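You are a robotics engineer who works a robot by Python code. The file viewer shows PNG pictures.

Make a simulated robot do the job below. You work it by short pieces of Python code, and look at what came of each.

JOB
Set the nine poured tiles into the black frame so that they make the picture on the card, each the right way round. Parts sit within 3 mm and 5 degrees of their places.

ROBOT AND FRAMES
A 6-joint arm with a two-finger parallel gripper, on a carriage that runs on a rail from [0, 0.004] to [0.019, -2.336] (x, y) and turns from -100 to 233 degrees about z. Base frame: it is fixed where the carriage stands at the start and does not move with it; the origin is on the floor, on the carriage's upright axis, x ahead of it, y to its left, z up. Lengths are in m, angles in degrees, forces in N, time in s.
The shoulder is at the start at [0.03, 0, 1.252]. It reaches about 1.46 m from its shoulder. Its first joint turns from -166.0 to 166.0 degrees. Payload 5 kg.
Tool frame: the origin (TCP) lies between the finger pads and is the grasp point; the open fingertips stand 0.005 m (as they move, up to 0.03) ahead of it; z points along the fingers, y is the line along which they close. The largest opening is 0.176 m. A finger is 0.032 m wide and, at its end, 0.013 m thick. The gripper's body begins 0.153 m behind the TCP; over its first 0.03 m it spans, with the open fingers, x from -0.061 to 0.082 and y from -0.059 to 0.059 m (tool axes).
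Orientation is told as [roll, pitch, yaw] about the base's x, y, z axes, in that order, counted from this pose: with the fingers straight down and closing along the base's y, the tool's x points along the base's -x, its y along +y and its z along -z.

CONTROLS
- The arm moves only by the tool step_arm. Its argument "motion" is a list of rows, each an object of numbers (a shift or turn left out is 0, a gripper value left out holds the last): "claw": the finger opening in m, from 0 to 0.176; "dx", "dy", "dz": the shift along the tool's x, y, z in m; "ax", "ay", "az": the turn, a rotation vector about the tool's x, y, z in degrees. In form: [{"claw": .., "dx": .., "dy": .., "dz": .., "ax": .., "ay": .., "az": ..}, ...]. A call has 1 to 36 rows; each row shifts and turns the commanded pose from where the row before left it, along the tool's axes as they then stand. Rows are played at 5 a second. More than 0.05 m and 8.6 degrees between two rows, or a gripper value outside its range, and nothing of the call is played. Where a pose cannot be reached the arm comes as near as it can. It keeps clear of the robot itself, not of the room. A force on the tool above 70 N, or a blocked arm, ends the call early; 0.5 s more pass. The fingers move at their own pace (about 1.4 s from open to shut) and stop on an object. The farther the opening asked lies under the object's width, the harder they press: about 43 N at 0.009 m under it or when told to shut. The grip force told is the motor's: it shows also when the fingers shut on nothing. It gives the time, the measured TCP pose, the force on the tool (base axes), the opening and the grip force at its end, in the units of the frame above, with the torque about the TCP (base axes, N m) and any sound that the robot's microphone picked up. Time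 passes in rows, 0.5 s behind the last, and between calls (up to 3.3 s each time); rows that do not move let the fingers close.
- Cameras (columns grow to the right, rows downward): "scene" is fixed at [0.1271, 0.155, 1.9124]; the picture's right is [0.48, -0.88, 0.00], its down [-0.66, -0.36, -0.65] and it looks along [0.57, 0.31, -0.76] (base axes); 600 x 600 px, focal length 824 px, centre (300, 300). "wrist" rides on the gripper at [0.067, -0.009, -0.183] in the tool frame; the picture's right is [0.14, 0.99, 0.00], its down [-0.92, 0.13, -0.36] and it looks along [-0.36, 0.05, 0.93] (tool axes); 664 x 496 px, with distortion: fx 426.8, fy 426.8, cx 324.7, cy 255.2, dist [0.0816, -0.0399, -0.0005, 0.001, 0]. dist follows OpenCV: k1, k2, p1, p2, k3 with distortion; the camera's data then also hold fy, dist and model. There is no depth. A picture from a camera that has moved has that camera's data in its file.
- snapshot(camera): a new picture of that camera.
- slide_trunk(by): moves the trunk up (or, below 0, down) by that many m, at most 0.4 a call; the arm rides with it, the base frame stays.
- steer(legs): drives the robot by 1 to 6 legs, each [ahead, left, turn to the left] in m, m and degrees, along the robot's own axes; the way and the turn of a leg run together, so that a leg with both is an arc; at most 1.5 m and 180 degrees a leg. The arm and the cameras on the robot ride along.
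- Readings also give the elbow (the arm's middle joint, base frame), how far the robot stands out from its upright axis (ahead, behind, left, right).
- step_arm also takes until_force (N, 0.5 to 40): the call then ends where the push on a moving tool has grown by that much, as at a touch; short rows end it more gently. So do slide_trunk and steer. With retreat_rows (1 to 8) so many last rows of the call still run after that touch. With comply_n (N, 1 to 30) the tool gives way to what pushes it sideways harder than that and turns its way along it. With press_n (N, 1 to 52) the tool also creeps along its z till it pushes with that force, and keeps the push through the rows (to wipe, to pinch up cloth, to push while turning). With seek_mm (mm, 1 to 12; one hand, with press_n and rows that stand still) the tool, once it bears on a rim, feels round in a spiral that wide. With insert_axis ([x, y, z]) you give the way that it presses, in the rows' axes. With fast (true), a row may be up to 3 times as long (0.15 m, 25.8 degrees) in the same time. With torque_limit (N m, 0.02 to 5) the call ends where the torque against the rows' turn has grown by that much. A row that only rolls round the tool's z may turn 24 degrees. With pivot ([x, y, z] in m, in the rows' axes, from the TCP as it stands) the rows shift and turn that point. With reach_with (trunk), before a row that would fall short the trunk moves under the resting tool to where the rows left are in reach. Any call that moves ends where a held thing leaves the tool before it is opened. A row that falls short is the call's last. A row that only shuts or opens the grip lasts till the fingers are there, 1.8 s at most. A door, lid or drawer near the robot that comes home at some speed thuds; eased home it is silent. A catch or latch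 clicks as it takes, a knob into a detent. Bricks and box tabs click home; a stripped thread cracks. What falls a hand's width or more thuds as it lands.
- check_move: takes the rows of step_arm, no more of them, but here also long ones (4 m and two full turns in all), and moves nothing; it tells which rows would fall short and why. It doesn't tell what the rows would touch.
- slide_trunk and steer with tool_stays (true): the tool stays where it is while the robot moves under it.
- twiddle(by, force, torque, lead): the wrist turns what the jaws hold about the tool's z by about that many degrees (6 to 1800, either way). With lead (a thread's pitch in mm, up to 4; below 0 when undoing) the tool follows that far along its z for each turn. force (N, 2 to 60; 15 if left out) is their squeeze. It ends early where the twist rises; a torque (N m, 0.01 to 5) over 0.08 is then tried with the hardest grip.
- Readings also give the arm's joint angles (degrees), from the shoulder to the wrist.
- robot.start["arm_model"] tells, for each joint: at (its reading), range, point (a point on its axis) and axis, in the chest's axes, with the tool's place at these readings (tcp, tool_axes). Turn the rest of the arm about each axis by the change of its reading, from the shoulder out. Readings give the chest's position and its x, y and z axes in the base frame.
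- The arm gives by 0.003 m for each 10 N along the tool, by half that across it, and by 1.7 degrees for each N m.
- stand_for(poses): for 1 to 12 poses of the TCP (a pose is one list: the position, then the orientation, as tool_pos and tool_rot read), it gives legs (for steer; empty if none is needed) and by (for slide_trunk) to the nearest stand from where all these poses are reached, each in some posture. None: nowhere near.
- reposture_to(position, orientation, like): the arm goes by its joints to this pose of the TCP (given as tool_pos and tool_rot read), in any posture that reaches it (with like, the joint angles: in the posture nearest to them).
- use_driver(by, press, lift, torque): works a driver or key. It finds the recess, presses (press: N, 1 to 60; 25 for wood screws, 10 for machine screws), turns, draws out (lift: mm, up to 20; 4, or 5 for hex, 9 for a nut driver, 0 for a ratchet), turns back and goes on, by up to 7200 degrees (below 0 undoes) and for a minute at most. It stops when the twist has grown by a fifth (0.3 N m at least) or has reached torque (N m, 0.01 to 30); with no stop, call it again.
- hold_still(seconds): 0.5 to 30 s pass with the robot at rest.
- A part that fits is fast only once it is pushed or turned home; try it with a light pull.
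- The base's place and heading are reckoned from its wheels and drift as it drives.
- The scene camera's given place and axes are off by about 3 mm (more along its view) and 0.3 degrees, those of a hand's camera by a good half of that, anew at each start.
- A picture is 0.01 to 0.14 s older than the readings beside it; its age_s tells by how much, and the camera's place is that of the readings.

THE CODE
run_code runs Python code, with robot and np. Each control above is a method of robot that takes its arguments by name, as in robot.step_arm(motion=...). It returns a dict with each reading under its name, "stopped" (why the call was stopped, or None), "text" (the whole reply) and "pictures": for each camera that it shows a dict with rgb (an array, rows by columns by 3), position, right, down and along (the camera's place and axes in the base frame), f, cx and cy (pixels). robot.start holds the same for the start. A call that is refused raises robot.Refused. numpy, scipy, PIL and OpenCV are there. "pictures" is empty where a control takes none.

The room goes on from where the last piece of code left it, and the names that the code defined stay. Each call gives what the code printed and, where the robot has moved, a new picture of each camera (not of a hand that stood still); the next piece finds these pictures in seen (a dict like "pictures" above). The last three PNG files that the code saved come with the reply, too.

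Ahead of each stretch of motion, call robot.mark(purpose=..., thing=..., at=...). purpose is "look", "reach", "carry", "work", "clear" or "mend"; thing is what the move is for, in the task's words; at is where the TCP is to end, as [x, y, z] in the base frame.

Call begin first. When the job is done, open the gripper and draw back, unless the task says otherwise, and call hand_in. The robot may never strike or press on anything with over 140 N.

Request:
begin()

```text
The code runs in /workdir/runs/start0.
clock: 0.0
tool_pos: [0.6687, 0.228, 1.2023]
tool_rot: [0.1, -0.1, -0.1]
ft_force: [0.2, 1.0, 0.7]
torque: [-0.01, -0.02, 0.01]
opening: 0.1759
finger_force: 0.1
joint angles: [-19.6, 24.1, 0.0, 109.5, 0.1, 46.3, 19.5]
elbow: [0.3172, 0.1025, 1.8256]
trunk travel left (down, up): [-0.219, 0.131]
robot x, y, heading: [-0.0036, 0.0, -0.2]
stands out: [0.737, 0.247, 0.407, 2.567]
chest position: [-0.0002, -0.0009, 1.2514]
chest axes: [[1.0, 0.0, 0.0], [0.0, 1.0, 0.0], [0.0, 0.0, 1.0]]
at 0 s; pictures: scene, wrist
```

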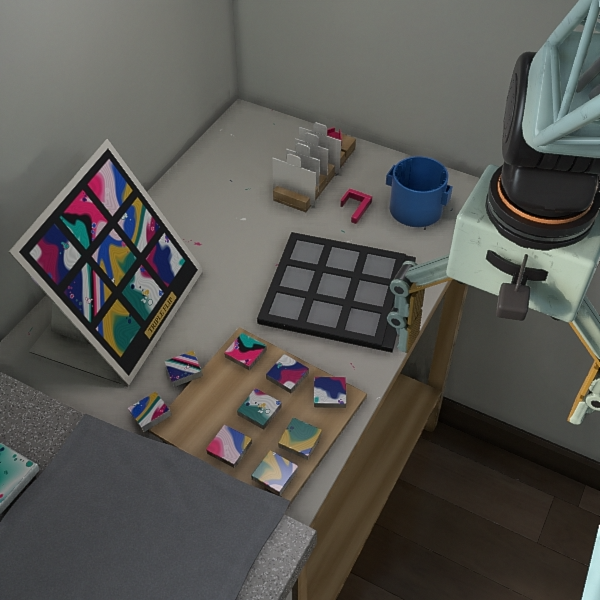

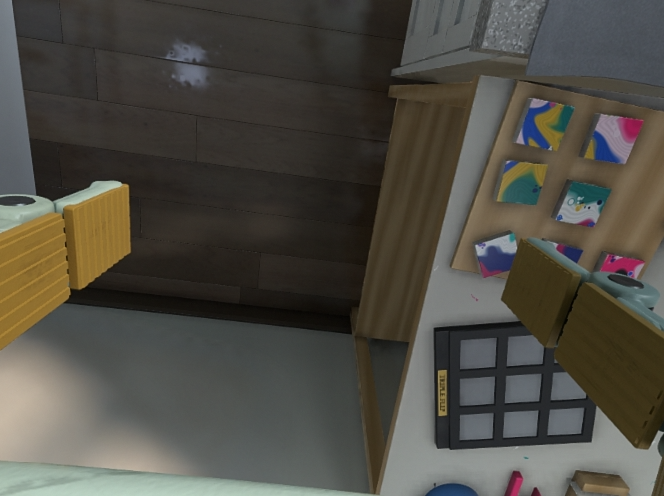

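```python
import cv2, json
from PIL import Image
s=robot.start
print(s.keys())
print(s['text'])
print(json.dumps(s['arm_model'],default=lambda o:np.array(o).tolist()))
for k,p in s['pictures'].items():
    print(k,{a:(b if a!='rgb' else b.shape) for a,b in p.items()})
sc=s['pictures']['scene']['rgb']; wr=s['pictures']['wrist']['rgb']
Image.fromarray(sc).save('scene0.png'); Image.fromarray(wr).save('wrist0.png')
def crop(im,x0,y0,x1,y1,k,name):
    c=cv2.resize(im[y0:y1,x0:x1],None,fx=k,fy=k,interpolation=cv2.INTER_CUBIC)
    Image.fromarray(c).save(name)
crop(sc,0,130,220,400,4,'a.png')
crop(sc,110,210,430,510,3.5,'b.png')
crop(wr,400,60,664,496,2.5,'c.png')
```

```text
dict_keys(['stopped', 'text', 'clock', 'tool_pos', 'tool_rot', 'ft_force', 'torque', 'opening', 'finger_force', 'joint angles', 'elbow', 'trunk travel left (down, up)', 'robot x, y, heading', 'stands out', 'chest position', 'chest axes', 'pictures', 'arm_model'])
clock: 0.0
tool_pos: [0.6687, 0.228, 1.2023]
tool_rot: [0.1, -0.1, -0.1]
ft_force: [0.2, 1.0, 0.7]
torque: [-0.01, -0.02, 0.01]
opening: 0.1759
finger_force: 0.1
joint angles: [-19.6, 24.1, 0.0, 109.5, 0.1, 46.3, 19.5]
elbow: [0.3172, 0.1025, 1.8256]
trunk travel left (down, up): [-0.219, 0.131]
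robot x, y, heading: [-0.0036, 0.0, -0.2]
stands out: [0.737, 0.247, 0.407, 2.567]
chest position: [-0.0002, -0.0009, 1.2514]
chest axes: [[1.0, 0.0, 0.0], [0.0, 1.0, 0.0], [0.0, 0.0, 1.0]]
{"at": [-19.57, 24.08, 0.0, 109.47, 0.1, 46.35, 19.49], "range": [[-164.0, 164.0], [-84.0, 118.0], [0.0, 0.0], [2.0, 147.0], [-164.0, 164.0], [-115.0, 115.0], [-172.0, 172.0]], "point": [[0.03, 0.0, -0.178], [0.03, 0.0, 0.0], [0.1049, 0.0266, 0.1779], [0.3184, 0.1025, 0.5747], [0.4504, 0.1494, 0.5036], [0.6689, 0.2271, 0.2833], [0.669, 0.2272, 0.2133]], "axis": [[0.0, 0.0, -1.0], [-0.3349, 0.9422, 0.0], [0.0, 0.0, 0.0], [-0.3349, 0.9422, 0.0], [0.683, 0.2428, -0.6889], [-0.3337, 0.9427, 0.0013], [0.0013, 0.0019, -1.0]], "slides": [false, false, false, false, false, false, false], "tcp": [0.6693, 0.2277, -0.0497], "tool_axes": [[-1.0, -0.0001, -0.0013], [-0.0001, 1.0, 0.0019], [0.0013, 0.0019, -1.0]]}
scene {'position': array([0.1271, 0.155 , 1.9124]), 'right': array([ 0.4807, -0.8769,  0.    ]), 'down': array([-0.6648, -0.3644, -0.6521]), 'along': array([ 0.5718,  0.3134, -0.7581]), 'f': 824.2, 'cx': 300.0, 'cy': 300.0, 'age_s': 0.097, 'rgb': (600, 600, 3)}
wrist {'position': array([0.6022, 0.2183, 1.3855]), 'right': array([-0.137 ,  0.9906,  0.0027]), 'down': array([0.9227, 0.1267, 0.3641]), 'along': array([ 0.3603,  0.0524, -0.9314]), 'f': 426.8, 'cx': 324.7, 'cy': 255.2, 'fy': 426.8, 'dist': array([ 0.0816, -0.0399, -0.0005,  0.001 ,  0.    ]), 'model': 'radial', 'age_s': 0.052, 'rgb': (496, 664, 3)}
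at 0 s; pictures: a.png, b.png, c.png
```

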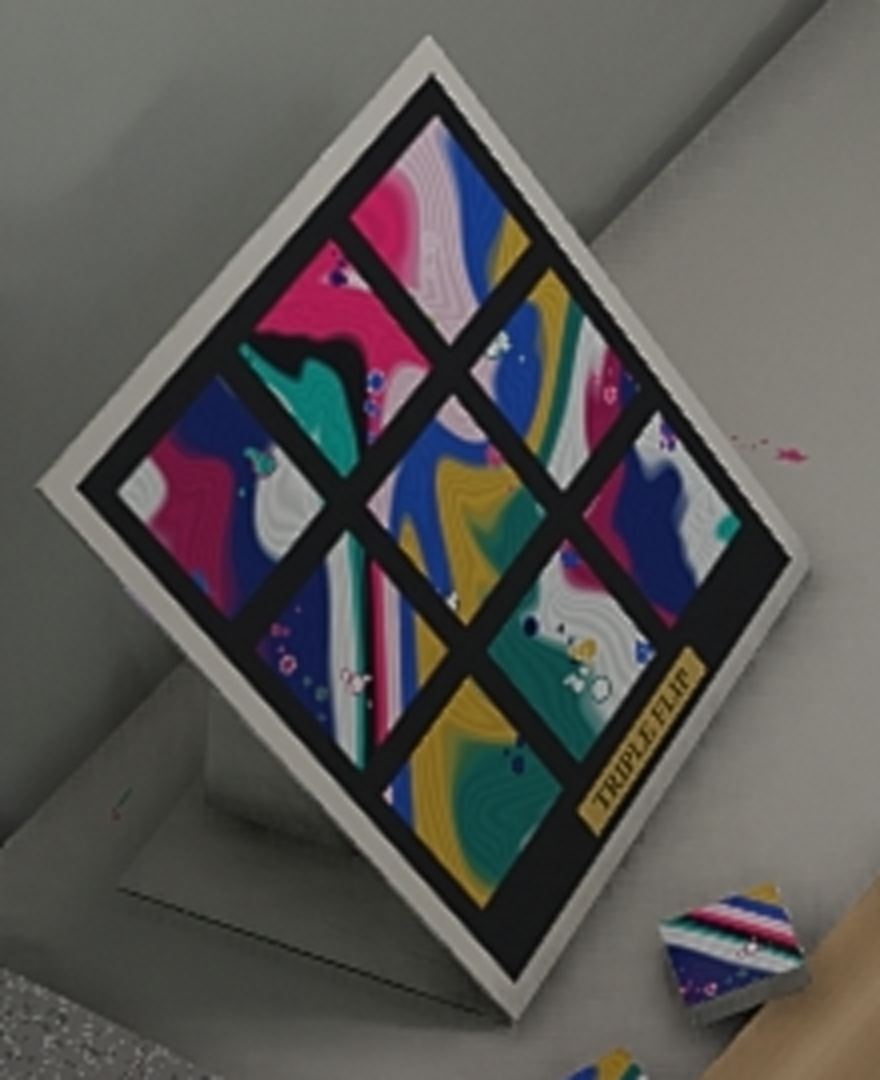

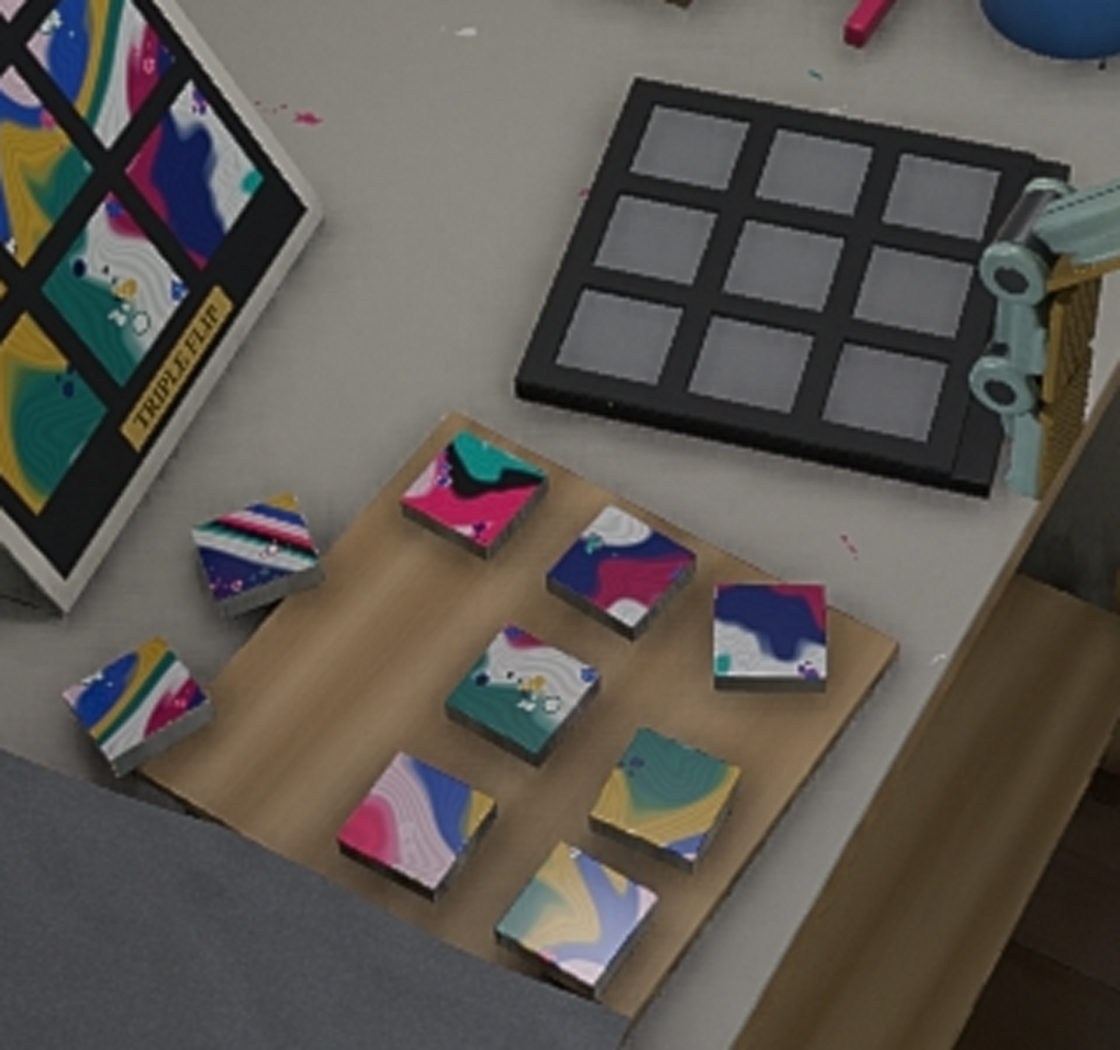

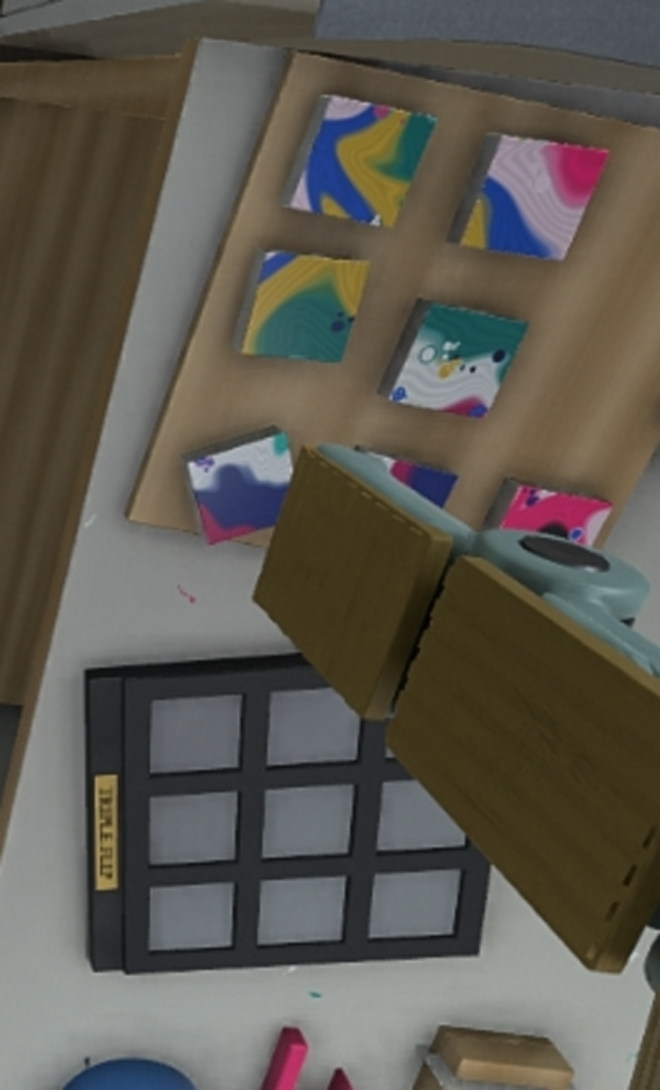

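```python
from scipy.spatial.transform import Rotation as Rot
from scipy.optimize import least_squares
def camR(p): 
    R=np.array([p['right'],p['down'],p['along']],float).T
    u,_,vt=np.linalg.svd(R); return u@vt
def Kof(p): return np.array([[p['f'],0,p['cx']],[0,p.get('fy',p['f']),p['cy']],[0,0,1.]])
def Dof(p): return np.array(p.get('dist',np.zeros(5)),float)
def rays(p,uv):
    uv=np.array(uv,float).reshape(-1,1,2)
    n=cv2.undistortPoints(uv,Kof(p),Dof(p)).reshape(-1,2)
    d=np.c_[n,np.ones(len(n))]@camR(p).T
    return d/np.linalg.norm(d,axis=1)[:,None]
def onz(p,uv,z):
    d=rays(p,uv); o=np.array(p['position'],float)
    return o+d*((z-o[2])/d[:,2])[:,None]
def proj(p,X):
    X=np.array(X,float).reshape(-1,3)
    c=(X-np.array(p['position']))@camR(p)
    x=c[:,0]/c[:,2];y=c[:,1]/c[:,2]
    k1,k2,p1,p2,k3=Dof(p); r2=x*x+y*y
    g=1+k1*r2+k2*r2**2+k3*r2**3
    xd=x*g+2*p1*x*y+p2*(r2+2*x*x); yd=y*g+p1*(r2+2*y*y)+2*p2*x*y
    K=Kof(p)
    uv=np.c_[K[0,0]*xd+K[0,2],K[1,1]*yd+K[1,2]]
    uv[(c[:,2]<=0)|(r2>2.0)]=-1e4
    return uv
def tri(obs):
    A=np.zeros((3,3));b=np.zeros(3)
    for p,uv in obs:
        d=rays(p,uv)[0];M=np.eye(3)-np.outer(d,d);A+=M;b+=M@np.array(p['position'])
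    X=np.linalg.solve(A,b)
    return X,[np.round(proj(p,X)[0]-uv,1) for p,uv in obs]
def ortho(p,x0,x1,y0,y1,z,res=0.0005):
    xs=np.arange(x0,x1,res);ys=np.arange(y1,y0,-res)
    X,Y=np.meshgrid(xs,ys)
    uv=proj(p,np.c_[X.ravel(),Y.ravel(),np.full(X.size,z)]).astype(np.float32).reshape(X.shape+(2,))
    return cv2.remap(p['rgb'],uv[...,0],uv[...,1],cv2.INTER_CUBIC)
def snap(cam,n=4):
    L=[robot.snapshot(camera=cam) for i in range(n)]
    P=[l['pictures'][cam] for l in L]
    p=dict(P[-1]); p['rgb']=np.mean([q['rgb'].astype(float) for q in P],0).round().astype(np.uint8)
    return p
r=robot.snapshot(camera='scene'); print(r.keys(), r['text'])
S0=snap('scene',6); W0=snap('wrist',6)
b=lambda x,y:(110+(x+.5)/3.5-.5,210+(y+.5)/3.5-.5)
c=lambda x,y:(400+(x+.5)/2.5-.5,60+(y+.5)/2.5-.5)
for n,(u,v) in {'frame far top':(b(637,78),c(479,955)),'pocket':(b(653,105),c(455,936)),'pocket2':(b(928,441),c(150,700)),
 'board':(b(898,642),c(128,518)),'t1a':(b(401,752),c(567,260)),'t1b':(b(338,838),c(609,150)),'t1c':(b(497,797),c(461,244)),'t1d':(b(436,884),c(501,134)),
 't2':(b(714,585),c(298,520)),'t2b':(b(825,585),c(211,544)),'t2c':(b(828,678),c(187,461)),'t2d':(b(714,678),c(282,432)),'spot':(b(849,545),c(187,594)),'spot2':(b(815,75),c(315,994))}.items():
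    print(n,*tri([(S0,u),(W0,v)]))
a=lambda x,y:((x+.5)/4-.5,130+(y+.5)/4-.5)
src=np.float32([a(77,488),a(432,73),a(789,559),a(514,985)])
H=cv2.getPerspectiveTransform(src,np.float32([[20,20],[820,20],[820,900],[20,900]]))
card=cv2.warpPerspective(S0['rgb'],H,(840,920),flags=cv2.INTER_CUBIC)
Image.fromarray(np.clip(card*1.6,0,255).astype(np.uint8)).save('a.png')
```

```text
dict_keys(['stopped', 'text', 'taken', 'pictures']) taken
frame far top [1.02536264 0.66419864 0.89459918] [array([-0.1,  0.2]), array([0. , 0.2])]
pocket [1.0180767  0.65084315 0.88910607] [array([ 0. , -0.1]), array([-0. , -0.2])]
pocket2 [0.88275895 0.43617039 0.90056809] [array([-0.1, -0.4]), array([-0.3, -0.5])]
board [0.7890966  0.40538738 0.88522943] [array([-0.4, -0.7]), array([-0.8, -0.6])]
t1a [0.63776809 0.56101496 0.89227384] [array([-0.6, -1.7]), array([-1.9, -1.5])]
t1b [0.59155184 0.56203516 0.89003645] [array([-0.5, -1.2]), array([-1.5, -1.1])]
t1c [0.63739482 0.51420251 0.89237449] [array([-0.4, -0.9]), array([-1.1, -0.8])]
t1d [0.59131349 0.51481214 0.89153251] [array([-0.3, -0.6]), array([-0.7, -0.5])]
t2 [0.77842695 0.48889979 0.88461869] [array([-0.3, -1. ]), array([-0.9, -1. ])]
t2b [0.79030998 0.44179087 0.90203797] [array([-0.5, -1.1]), array([-1.1, -1.1])]
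t2c [0.75138864 0.42086828 0.89710982] [array([-0.6, -1.1]), array([-1.2, -1. ])]
t2d [0.73341278 0.46516846 0.88873284] [array([-0.5, -1.1]), array([-1.2, -1. ])]
spot [0.82878661 0.44796476 0.88003692] [array([-0.3, -0.8]), array([-0.7, -0.8])]
spot2 [1.08341096 0.59333223 0.87938139] [array([-0.2,  0.5]), array([0. , 0.7])]
at 0 s; pictures: a.png
```

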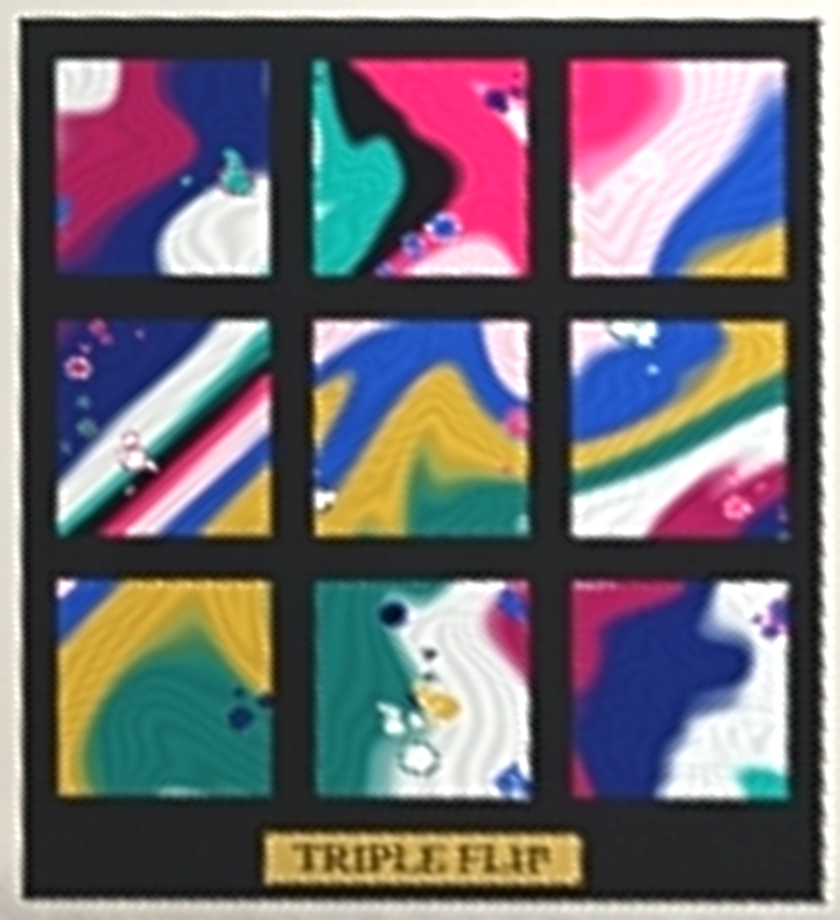

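```python
def grid(im,x0,y1,res,step=0.05):
    im=im.copy();h,w=im.shape[:2]
    for x in np.arange(np.ceil(x0/step)*step,x0+w*res,step):
        u=int(round((x-x0)/res));cv2.line(im,(u,0),(u,12),(255,255,0),1);cv2.putText(im,'%.2f'%x,(u+2,24),0,0.45,(255,255,0),1)
    for y in np.arange(np.floor(y1/step)*step,y1-h*res,-step):
        v=int(round((y1-y)/res));cv2.line(im,(0,v),(12,v),(255,255,0),1);cv2.putText(im,'%.2f'%y,(14,v+4),0,0.45,(255,255,0),1)
    return im
def save(im,n,g=1): Image.fromarray(np.clip(im.astype(float)*g,0,255).astype(np.uint8)).save(n)
save(grid(ortho(S0,0.5,1.1,0.35,0.85,0.892),0.5,0.85,0.0005),'a.png',1.3)
save(grid(ortho(W0,0.5,1.1,0.35,0.85,0.892),0.5,0.85,0.0005),'b.png',1.3)
print(tri([(S0,(316,531)),(W0,(472,47))]))
for uv in [(130,385),(203,271)]: print(onz(S0,uv,0.88))
crop(W0['rgb'],380,0,664,160,4,'c.png')
```

```text
(array([0.54825239, 0.36083548, 0.90775938]), [array([0.9, 0.8]), array([1.6, 0.5])])
[[0.63257921 0.72627809 0.88      ]]
[[0.88350416 0.75808076 0.88      ]]
at 0 s; pictures: a.png, b.png, c.png
```

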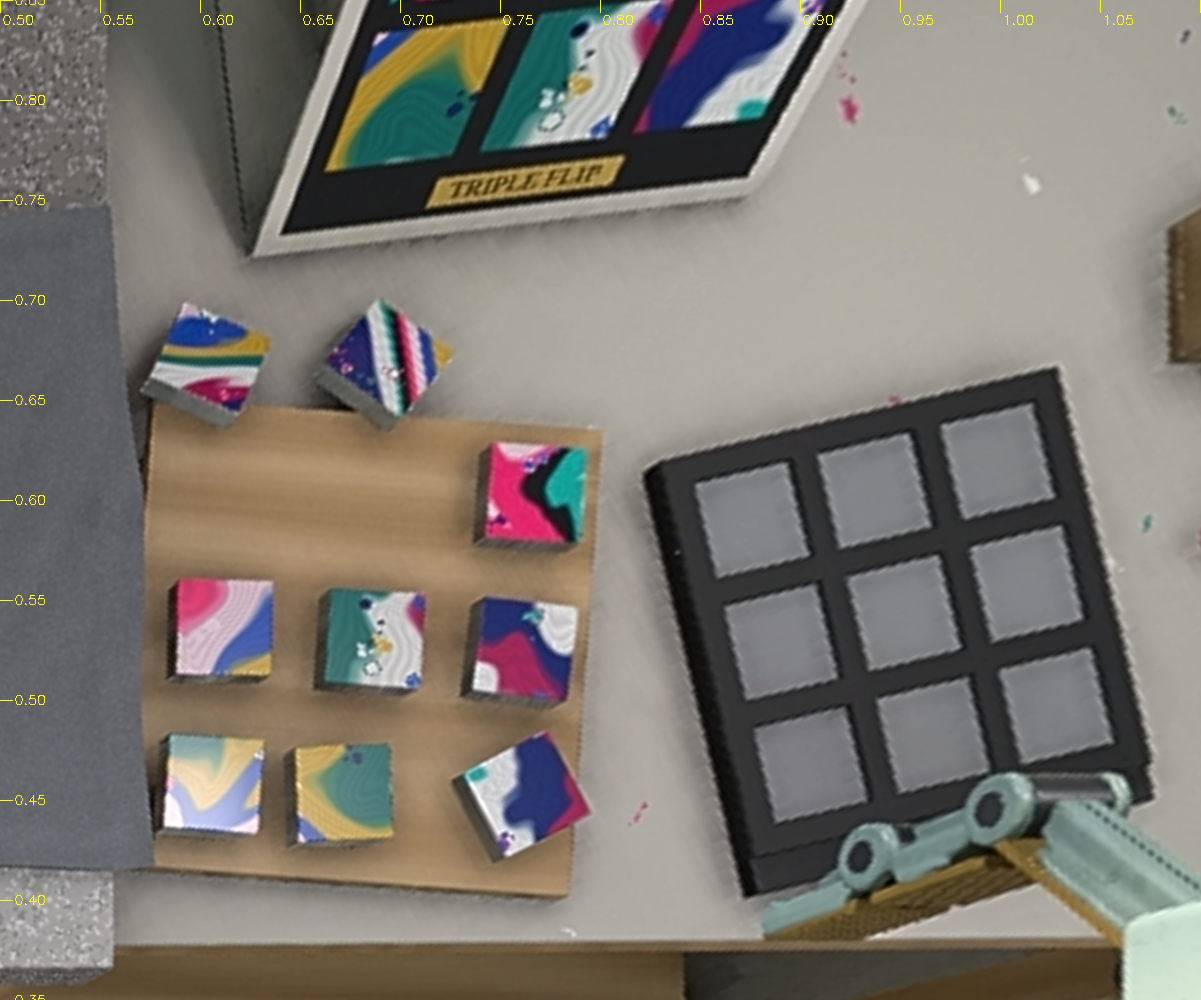

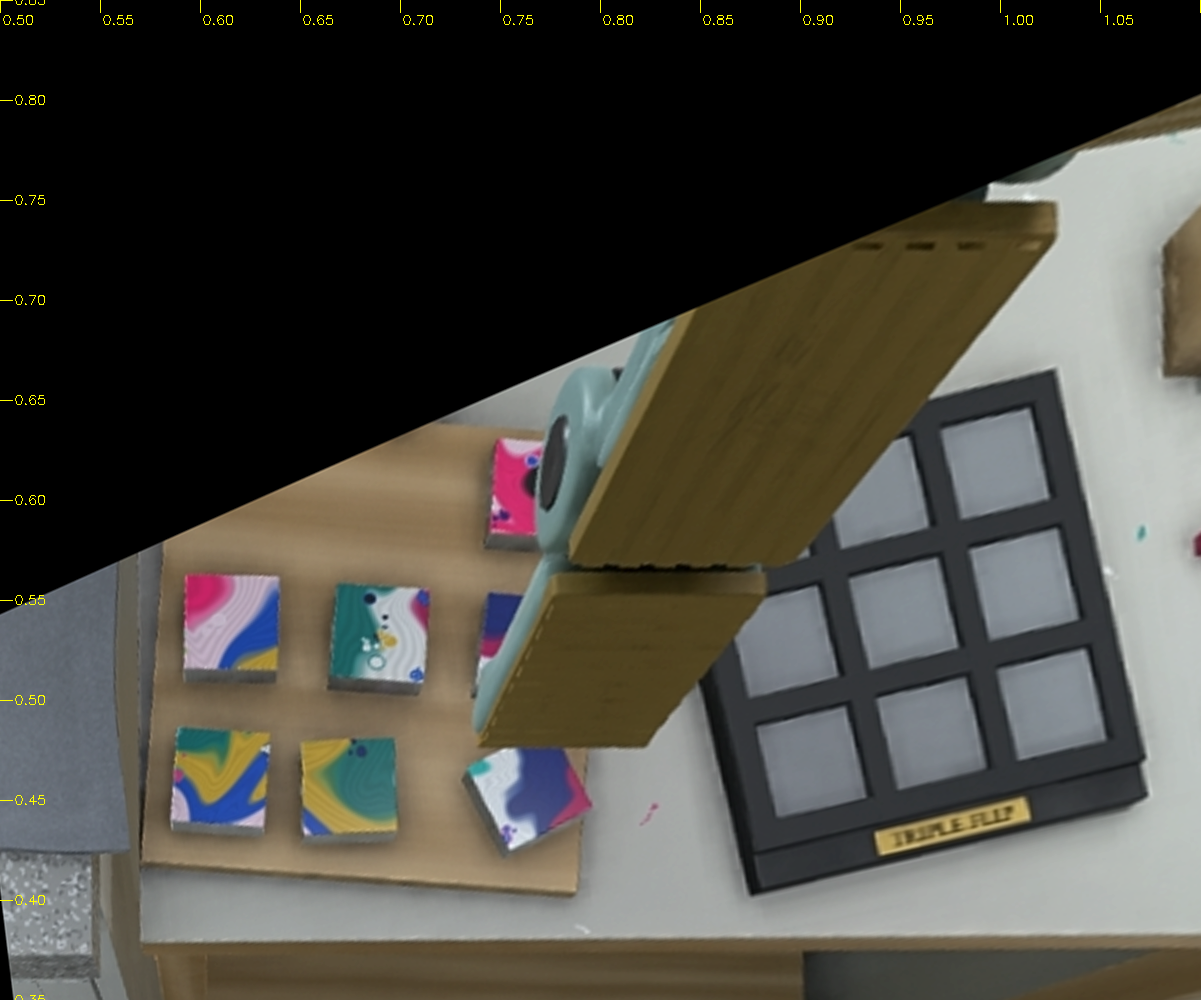

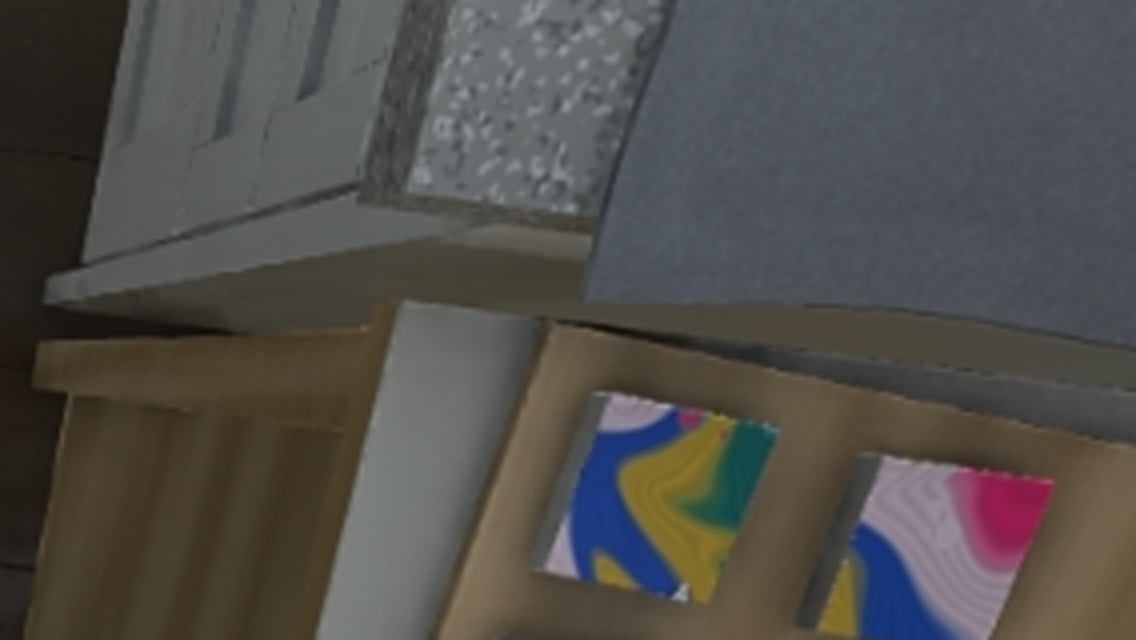

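```python
R0=np.diag([-1.,1,-1])
def Rof(rpy): return Rot.from_euler('xyz',rpy,degrees=True).as_matrix()@R0
def rpyof(R): return Rot.from_matrix(R@R0).as_euler('xyz',degrees=True)
st={'r':robot.start}
def cur(): return np.array(st['r']['tool_pos'],float),Rof(st['r']['tool_rot'])
def rows_from(poses,claws=None,start=None):
    p,R=start if start is not None else cur(); rows=[]
    for i,(q,Q) in enumerate(poses):
        d=R.T@(q-p);a=Rot.from_matrix(R.T@Q).as_rotvec(degrees=True)
        row=dict(dx=d[0],dy=d[1],dz=d[2],ax=a[0],ay=a[1],az=a[2])
        if claws is not None and claws[i] is not None: row['claw']=claws[i]
        rows.append({k:float(v) for k,v in row.items()});p,R=q,Q
    return rows
def okrows(rows,dm=0.045,am=8.4):
    return all(np.linalg.norm([r['dx'],r['dy'],r['dz']])<=dm and np.linalg.norm([r['ax'],r['ay'],r['az']])<=am for r in rows)
def run(rows,**kw):
    r=robot.step_arm(motion=rows,**kw);st['r']=r
    print({k:r.get(k) for k in ['stopped','clock','tool_pos','tool_rot','ft_force','torque','opening','finger_force','joint angles']})
    ex=[k for k in r if k not in robot.start]
    if ex: print({k:r[k] for k in ex})
    return r
def ss(t): t=np.clip(t,0,1);return t*t*(3-2*t)
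def line(q,Q,n,start=None):
    p,R=start if start is not None else cur();v=Rot.from_matrix(Q@R.T).as_rotvec()
    return [(p+(np.array(q)-p)*ss(i/n),Rot.from_rotvec(v*ss(i/n)).as_matrix()@R) for i in range(1,n+1)]
views=[]
def look(name,n=4):
    w=snap('wrist',n);w['tp'],w['tR']=cur();w['name']=name;w['opening']=st['r']['opening'];views.append(w);return w
W0['tp'],W0['tR']=cur();W0['name']='start';W0['opening']=0.1759;views.append(W0)
q=[0.673,0.456,1.07]
rows=rows_from(line(q,Rof([0,0,2]),11),[0.062]+[None]*10)
print(okrows(rows),robot.check_move(motion=rows)['text'])
robot.mark(purpose='reach',thing='bottom-left tile (green and gold)',at=[0.673,0.456,0.915])
run(rows)
W1=look('h1');S1=snap('scene')
save(cv2.resize(W1['rgb'],None,fx=2,fy=2,interpolation=cv2.INTER_CUBIC),'a.png',1.2)
save(grid(ortho(W1,0.5,1.1,0.35,0.85,0.892),0.5,0.85,0.0005),'b.png',1.3)
```

```text
True every row is in reach
{'stopped': None, 'clock': 2.7, 'tool_pos': [0.6723, 0.4558, 1.0701], 'tool_rot': [-0.2, 0.0, 2.2], 'ft_force': [-0.1, 0.5, -0.1], 'torque': [-0.02, -0.04, -0.03], 'opening': 0.0616, 'finger_force': 0.1, 'joint angles': [-35.4, 39.1, 0.0, 99.6, -0.2, 41.3, 33.5]}
{"joints allow a turn about the tool's z of": [140.0, -200.0]}
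at 3 s; pictures: scene, wrist, a.png, b.png
```

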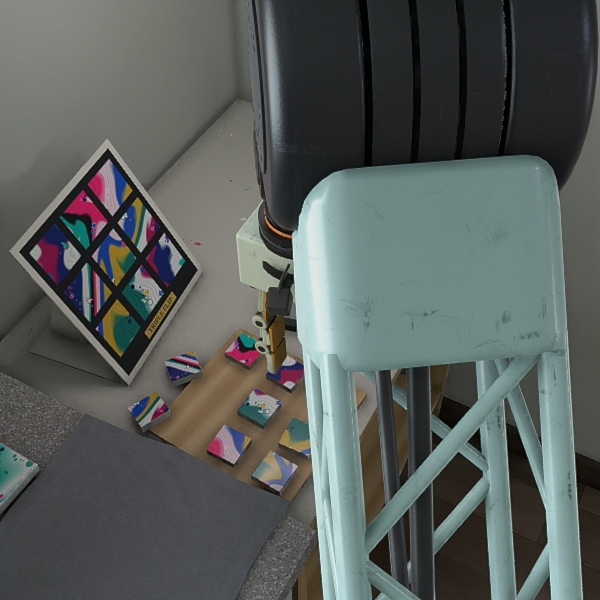

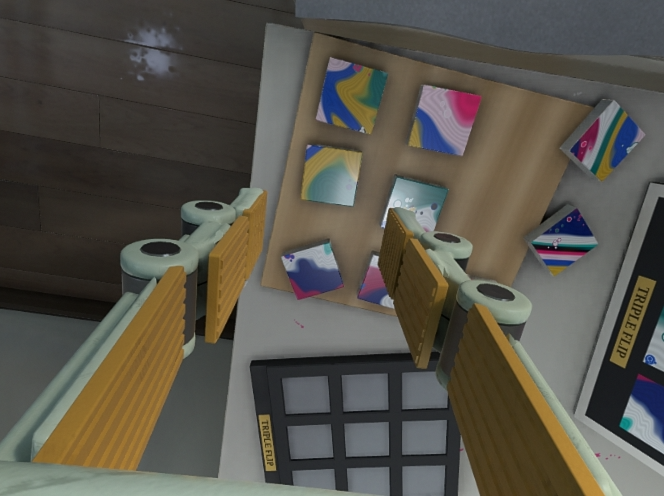

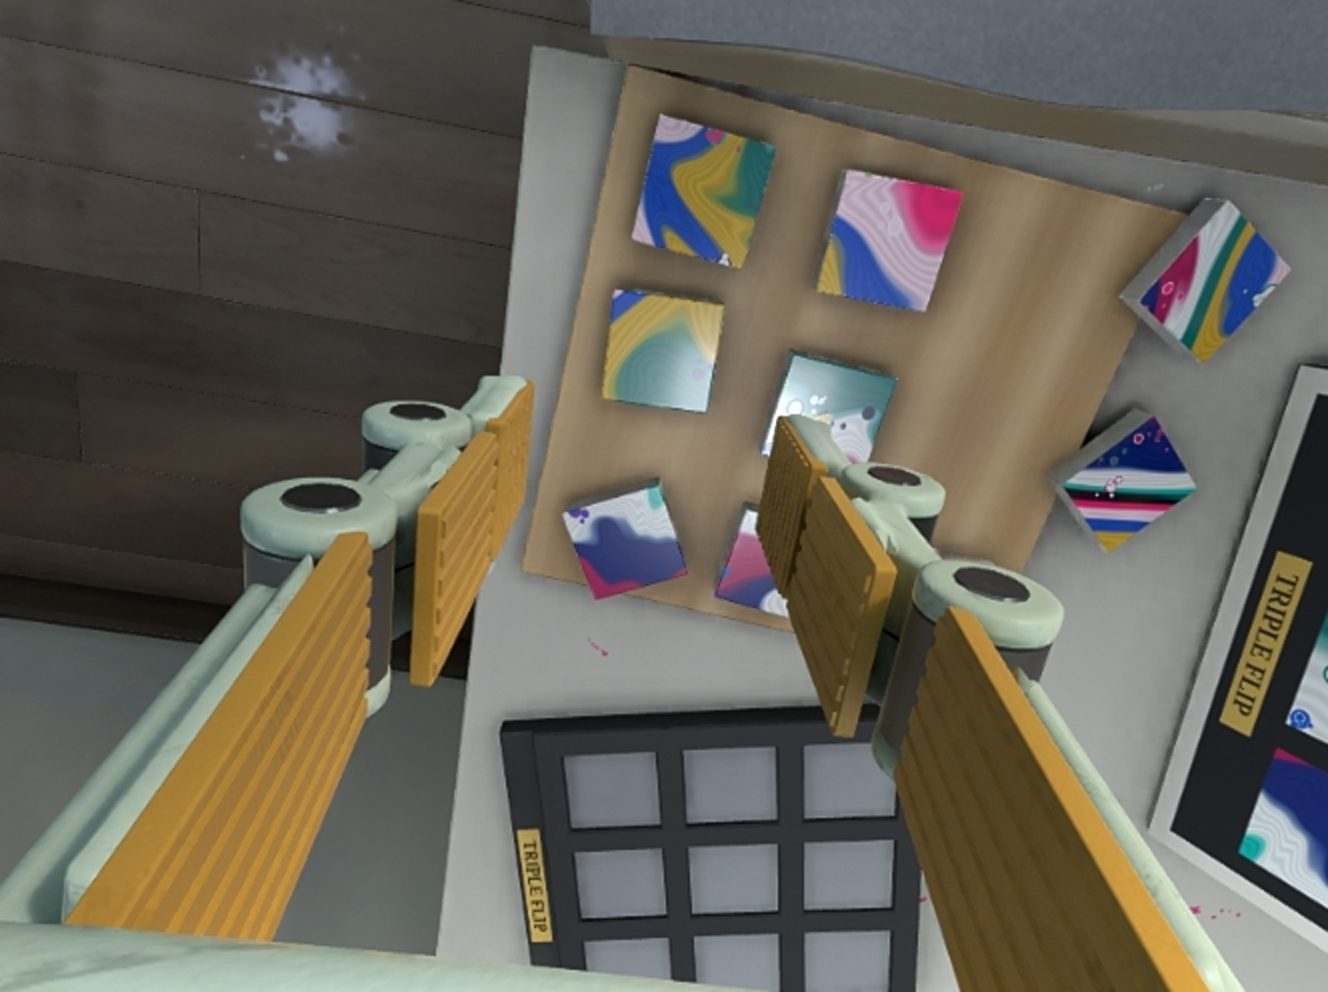

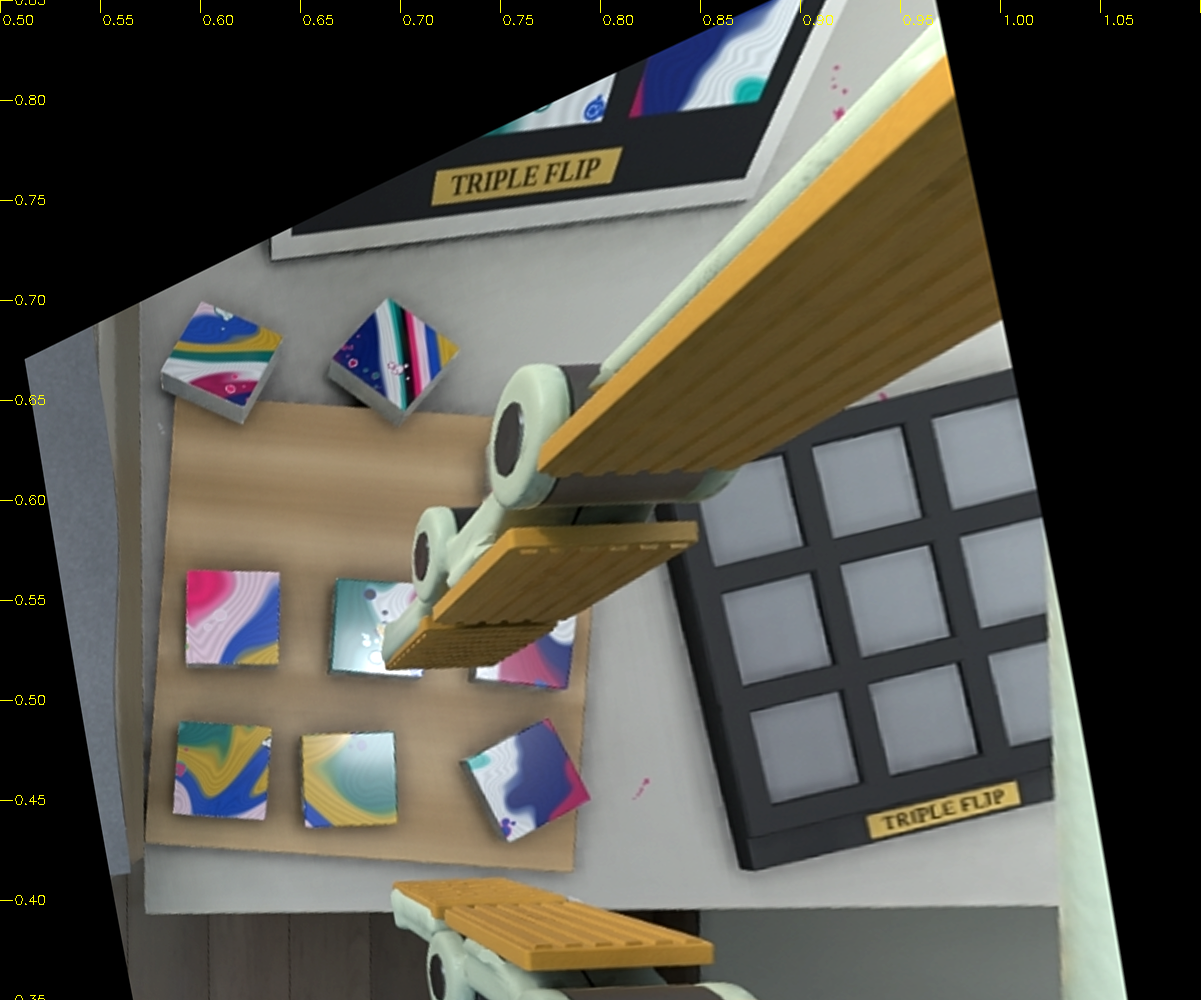

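```python
def o2uv(p,u,v,z=0.892): return proj(p,[0.5+u*0.0005,0.85-v*0.0005,z])[0]
pts={'A tl':((177,579),(186,574),(187,570)),'A tr':((274,581),(280,576),(280,572)),'A br':((272,676),(278,670),(278,664)),'A bl':((176,674),(184,668),(186,662)),
'F tr':((391,743),(395,738),(395,732)),'F br':((393,838),(398,833),(397,824)),'G r':((592,808),(592,805),(590,799)),'G b':((506,856),(509,850),(509,842)),
'I t':((185,302),None,(202,302)),'I r':((270,339),None,(283,340)),'I b':((237,415),None,(248,408)),'I l':((150,377),None,(165,369)),
'H t':((380,298),None,(388,298)),'H r':((453,353),None,(459,350)),'H b':((400,418),None,(404,410)),'H l':((325,363),None,(332,357)),
'board br':((568,898),(575,895),(574,871)),'board bl':(None,(143,861),(146,843)),'spot':((638,815),(648,815),(641,788)),
'p20 br':((866,805),(865,799),(861,783)),'p20 tr':((847,706),(848,704),(843,690)),'p21 br':((991,774),(988,769),(980,752)),'p01 tr':((913,432),None,(905,422)),'lab':(None,(875,833),(866,816))}
for n,o in pts.items():
    X,e=tri([(p,o2uv(p,*uv)) for p,uv in zip((S0,W0,W1),o) if uv]);print(n,X.round(4),e)
# fingertips in tool frame
def toolcam(w):
    p=dict(w);R=w['tR'];p['position']=R.T@(np.array(w['position'])-w['tp'])
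    for k in('right','down','along'):p[k]=R.T@np.array(w[k])
    return p
for w in (W0,W1):
    t=toolcam(w);print(t['position'],t['right'],t['along'])
crop(W1['rgb'],170,160,480,380,4,'a.png')
crop(S1['rgb'],220,220,320,400,6,'b.png')
crop(S0['rgb'],370,230,470,370,7,'c.png')
```

```text
A tl [0.5928 0.5661 0.8851] [array([-1.2, -1.4]), array([-1.6, -0.3]), array([-1.3, -0.9])]
A tr [0.6402 0.5639 0.8875] [array([-1.2, -1.2]), array([-1. , -0.3]), array([-1.7, -0.6])]
A br [0.6395 0.5173 0.8859] [array([-1.7, -1.2]), array([-1.2, -0.1]), array([-2.2, -0.5])]
A bl [0.5922 0.519  0.8842] [array([-1.7, -1.3]), array([-1.7,  0.1]), array([-1.8, -1.1])]
F tr [0.699  0.4831 0.8858] [array([-1.6, -0.8]), array([-1.1,  0.1]), array([-1.7, -0.4])]
F br [0.7012 0.4363 0.8825] [array([-1.9, -0.5]), array([-1.2,  0.2]), array([-1.8,  0. ])]
G r [0.7987 0.4494 0.8863] [array([-1.4,  0.1]), array([-0.7,  0.2]), array([-1.3,  0.4])]
G b [0.758  0.4272 0.8832] [array([-1.9, -0.6]), array([-1.4,  0.4]), array([-1.5, -0.4])]
I t [0.6004 0.7088 0.8761] [array([-0.4, -0.7]), array([-1.5, -0.7])]
I r [0.6427 0.6888 0.8773] [array([-0.3, -0.4]), array([-0.8, -0.4])]
I b [0.6241 0.6494 0.8819] [array([-0.9, -1. ]), array([-2.4, -0.9])]
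I l [0.5813 0.6701 0.8799] [array([-1.1, -1.3]), array([-3.2, -1.1])]
H t [0.6959 0.707  0.8823] [array([-0.2, -0.5]), array([-0.8, -0.6])]
H r [0.731  0.6778 0.8856] [array([-0.3, -0.6]), array([-1. , -0.8])]
H b [0.7017 0.6436 0.8907] [array([-0.8, -1. ]), array([-2.1, -1.1])]
H l [0.6663 0.673  0.8866] [array([-0.6, -0.9]), array([-1.9, -1. ])]
board br [0.7989 0.4105 0.8667] [array([-2.4, -0.3]), array([-1.4,  1.2]), array([-1.8, -0.9])]
board bl [0.5707 0.4276 0.8719] [array([-0.2,  0.4]), array([ 0.1, -0.6])]
spot [0.8388 0.4549 0.8612] [array([-2.4, -0.4]), array([-1.4,  0.5]), array([-2. , -0.2])]
p20 br [0.9459 0.4569 0.8743] [array([-2.7, -0.5]), array([-1.6,  0.7]), array([-2. , -0.6])]
p20 tr [0.9346 0.5054 0.8769] [array([-2. , -0.5]), array([-1. ,  0.3]), array([-1.9, -0.3])]
p21 br [1.0113 0.4734 0.8719] [array([-2.7, -0.4]), array([-1.7,  0.5]), array([-1.9, -0.3])]
p01 tr [0.9652 0.6426 0.8799] [array([-1.8, -0.2]), array([-2.8,  0.4])]
lab [0.9505 0.4419 0.8727] [array([-0. , -0.1]), array([0. , 0.1])]
[ 0.06616312 -0.00949609 -0.18333261] [ 0.13872379  0.99036301 -0.00121362] [-0.35858185  0.05140199  0.9321184 ]
[ 0.0657779  -0.00922034 -0.18306893] [ 1.37377991e-01  9.90508511e-01 -3.57522113e-04] [-0.36117697  0.05042088  0.93122967]
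at 3 s; pictures: a.png, b.png, c.png
```

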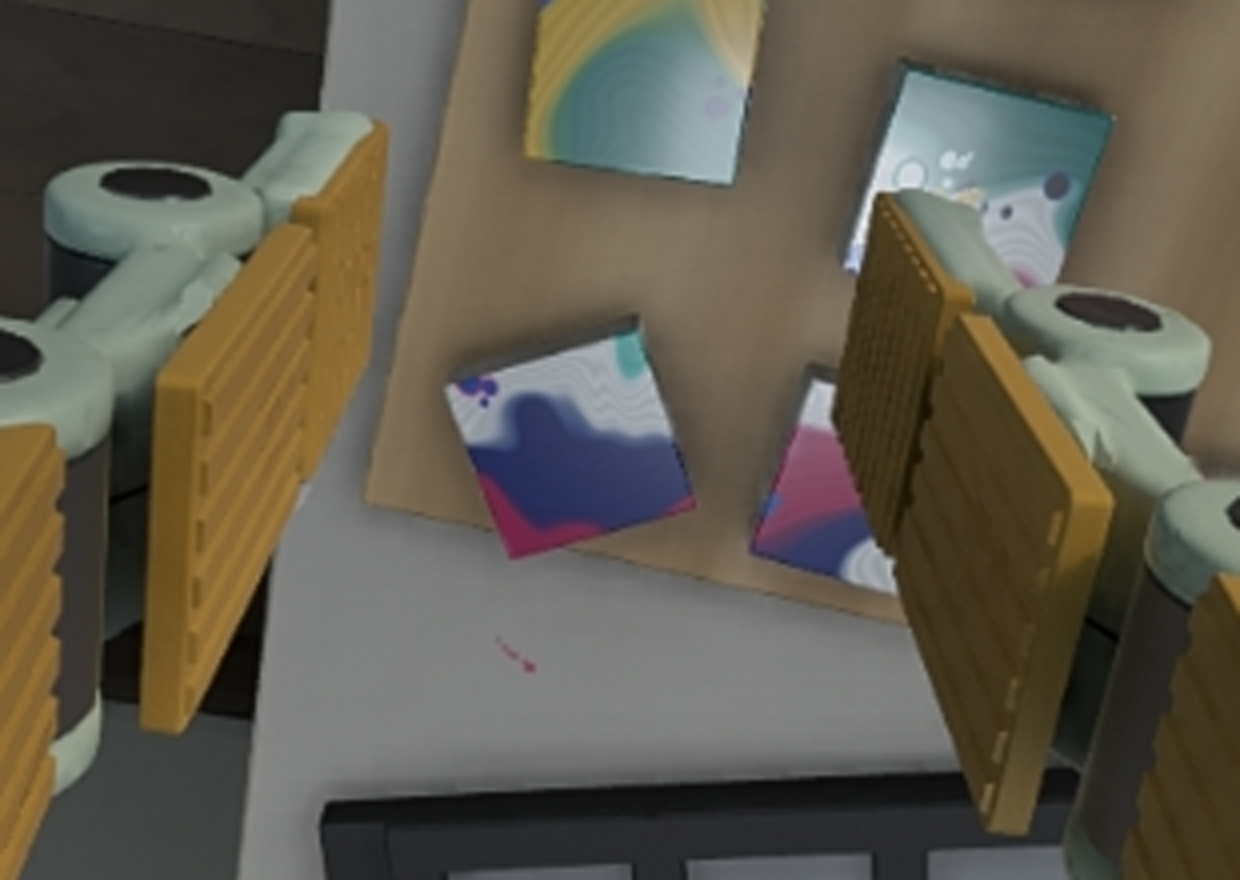

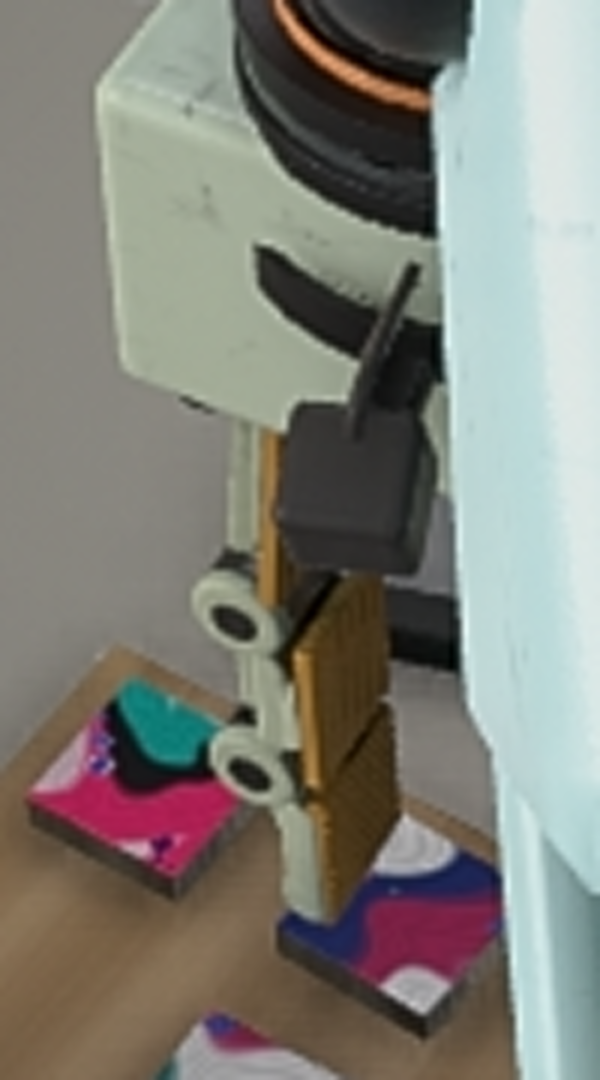

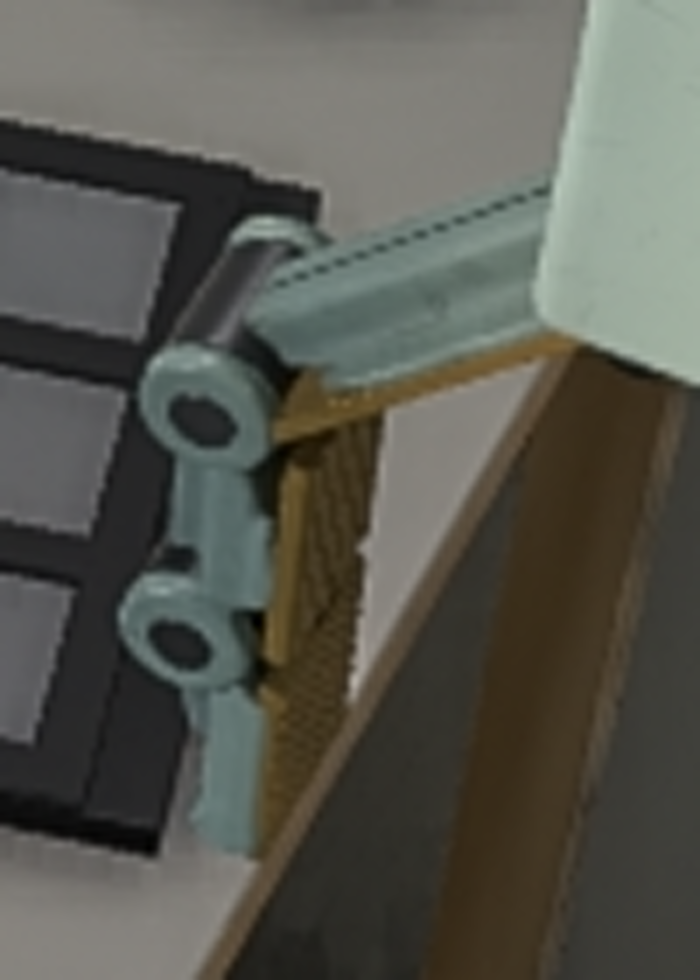

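```python
from scipy.ndimage import map_coordinates, gaussian_filter1d
# fingertip rays in tool frame
t1=toolcam(W1)
f=lambda x,y:(170+(x+.5)/4-.5,160+(y+.5)/4-.5)
def ony(p,uv,y):
    d=rays(p,uv)[0];o=p['position'];return o+d*(y-o[1])/d[1]
for uv,y in [(f(388,125),-.0308),(f(369,355),-.0308),(f(877,194),.0308),(f(833,418),.0308)]: print(ony(t1,uv,y).round(4))
t0=toolcam(W0)
crop(W0['rgb'],40,160,160,300,6,'a.png');crop(W0['rgb'],480,220,620,360,6,'b.png')
for uv,y in [((129,185),-.088),((131,254),-.088),((521,240),.088),((501.5,299),.088)]: print(ony(t0,uv,y).round(4))
for n,o in pts.items():
    if o[1]: X,e=tri([(p,o2uv(p,*uv)) for p,uv in zip((W0,W1),o[1:])]);print(n,X.round(4),e)
```

```text
[ 0.0153 -0.0308  0.0232]
[-0.0156 -0.0308  0.0249]
[0.014  0.0308 0.0272]
[-0.0167  0.0308  0.0266]
[ 0.0149 -0.088   0.0034]
[-0.0175 -0.088   0.0034]
[0.0143 0.088  0.0026]
[-0.0161  0.088   0.0027]
A tl [0.5931 0.5669 0.8864] [array([-0.1,  0.2]), array([ 0.1, -0.3])]
A tr [0.6405 0.5658 0.8866] [array([-0.,  0.]), array([ 0. , -0.1])]
A br [0.6396 0.5195 0.8845] [array([-0.,  0.]), array([ 0. , -0.1])]
A bl [0.5923 0.5206 0.8843] [array([-0.2,  0.4]), array([ 0.2, -0.6])]
F tr [0.699  0.4847 0.8851] [array([-0. ,  0.2]), array([ 0. , -0.2])]
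F br [0.701  0.4378 0.8821] [array([-0.,  0.]), array([ 0., -0.])]
G r [0.7986 0.4506 0.8852] [array([-0., -0.]), array([0. , 0.1])]
G b [0.7574 0.4286 0.8838] [array([0. , 0.3]), array([-0. , -0.4])]
board br [0.798  0.4122 0.8673] [array([0.1, 0.9]), array([-0.1, -1.2])]
board bl [0.5707 0.4276 0.8719] [array([-0.2,  0.4]), array([ 0.1, -0.6])]
spot [0.8384 0.4568 0.8609] [array([0.1, 0.3]), array([-0. , -0.4])]
p20 br [0.9445 0.4588 0.8753] [array([0.2, 0.5]), array([-0.1, -0.7])]
p20 tr [0.935  0.5075 0.8758] [array([0.1, 0.3]), array([-0.1, -0.4])]
p21 br [1.0096 0.4754 0.873 ] [array([0.1, 0.3]), array([-0.1, -0.4])]
lab [0.9505 0.4419 0.8727] [array([-0. , -0.1]), array([0. , 0.1])]
at 3 s; pictures: a.png, b.png
```

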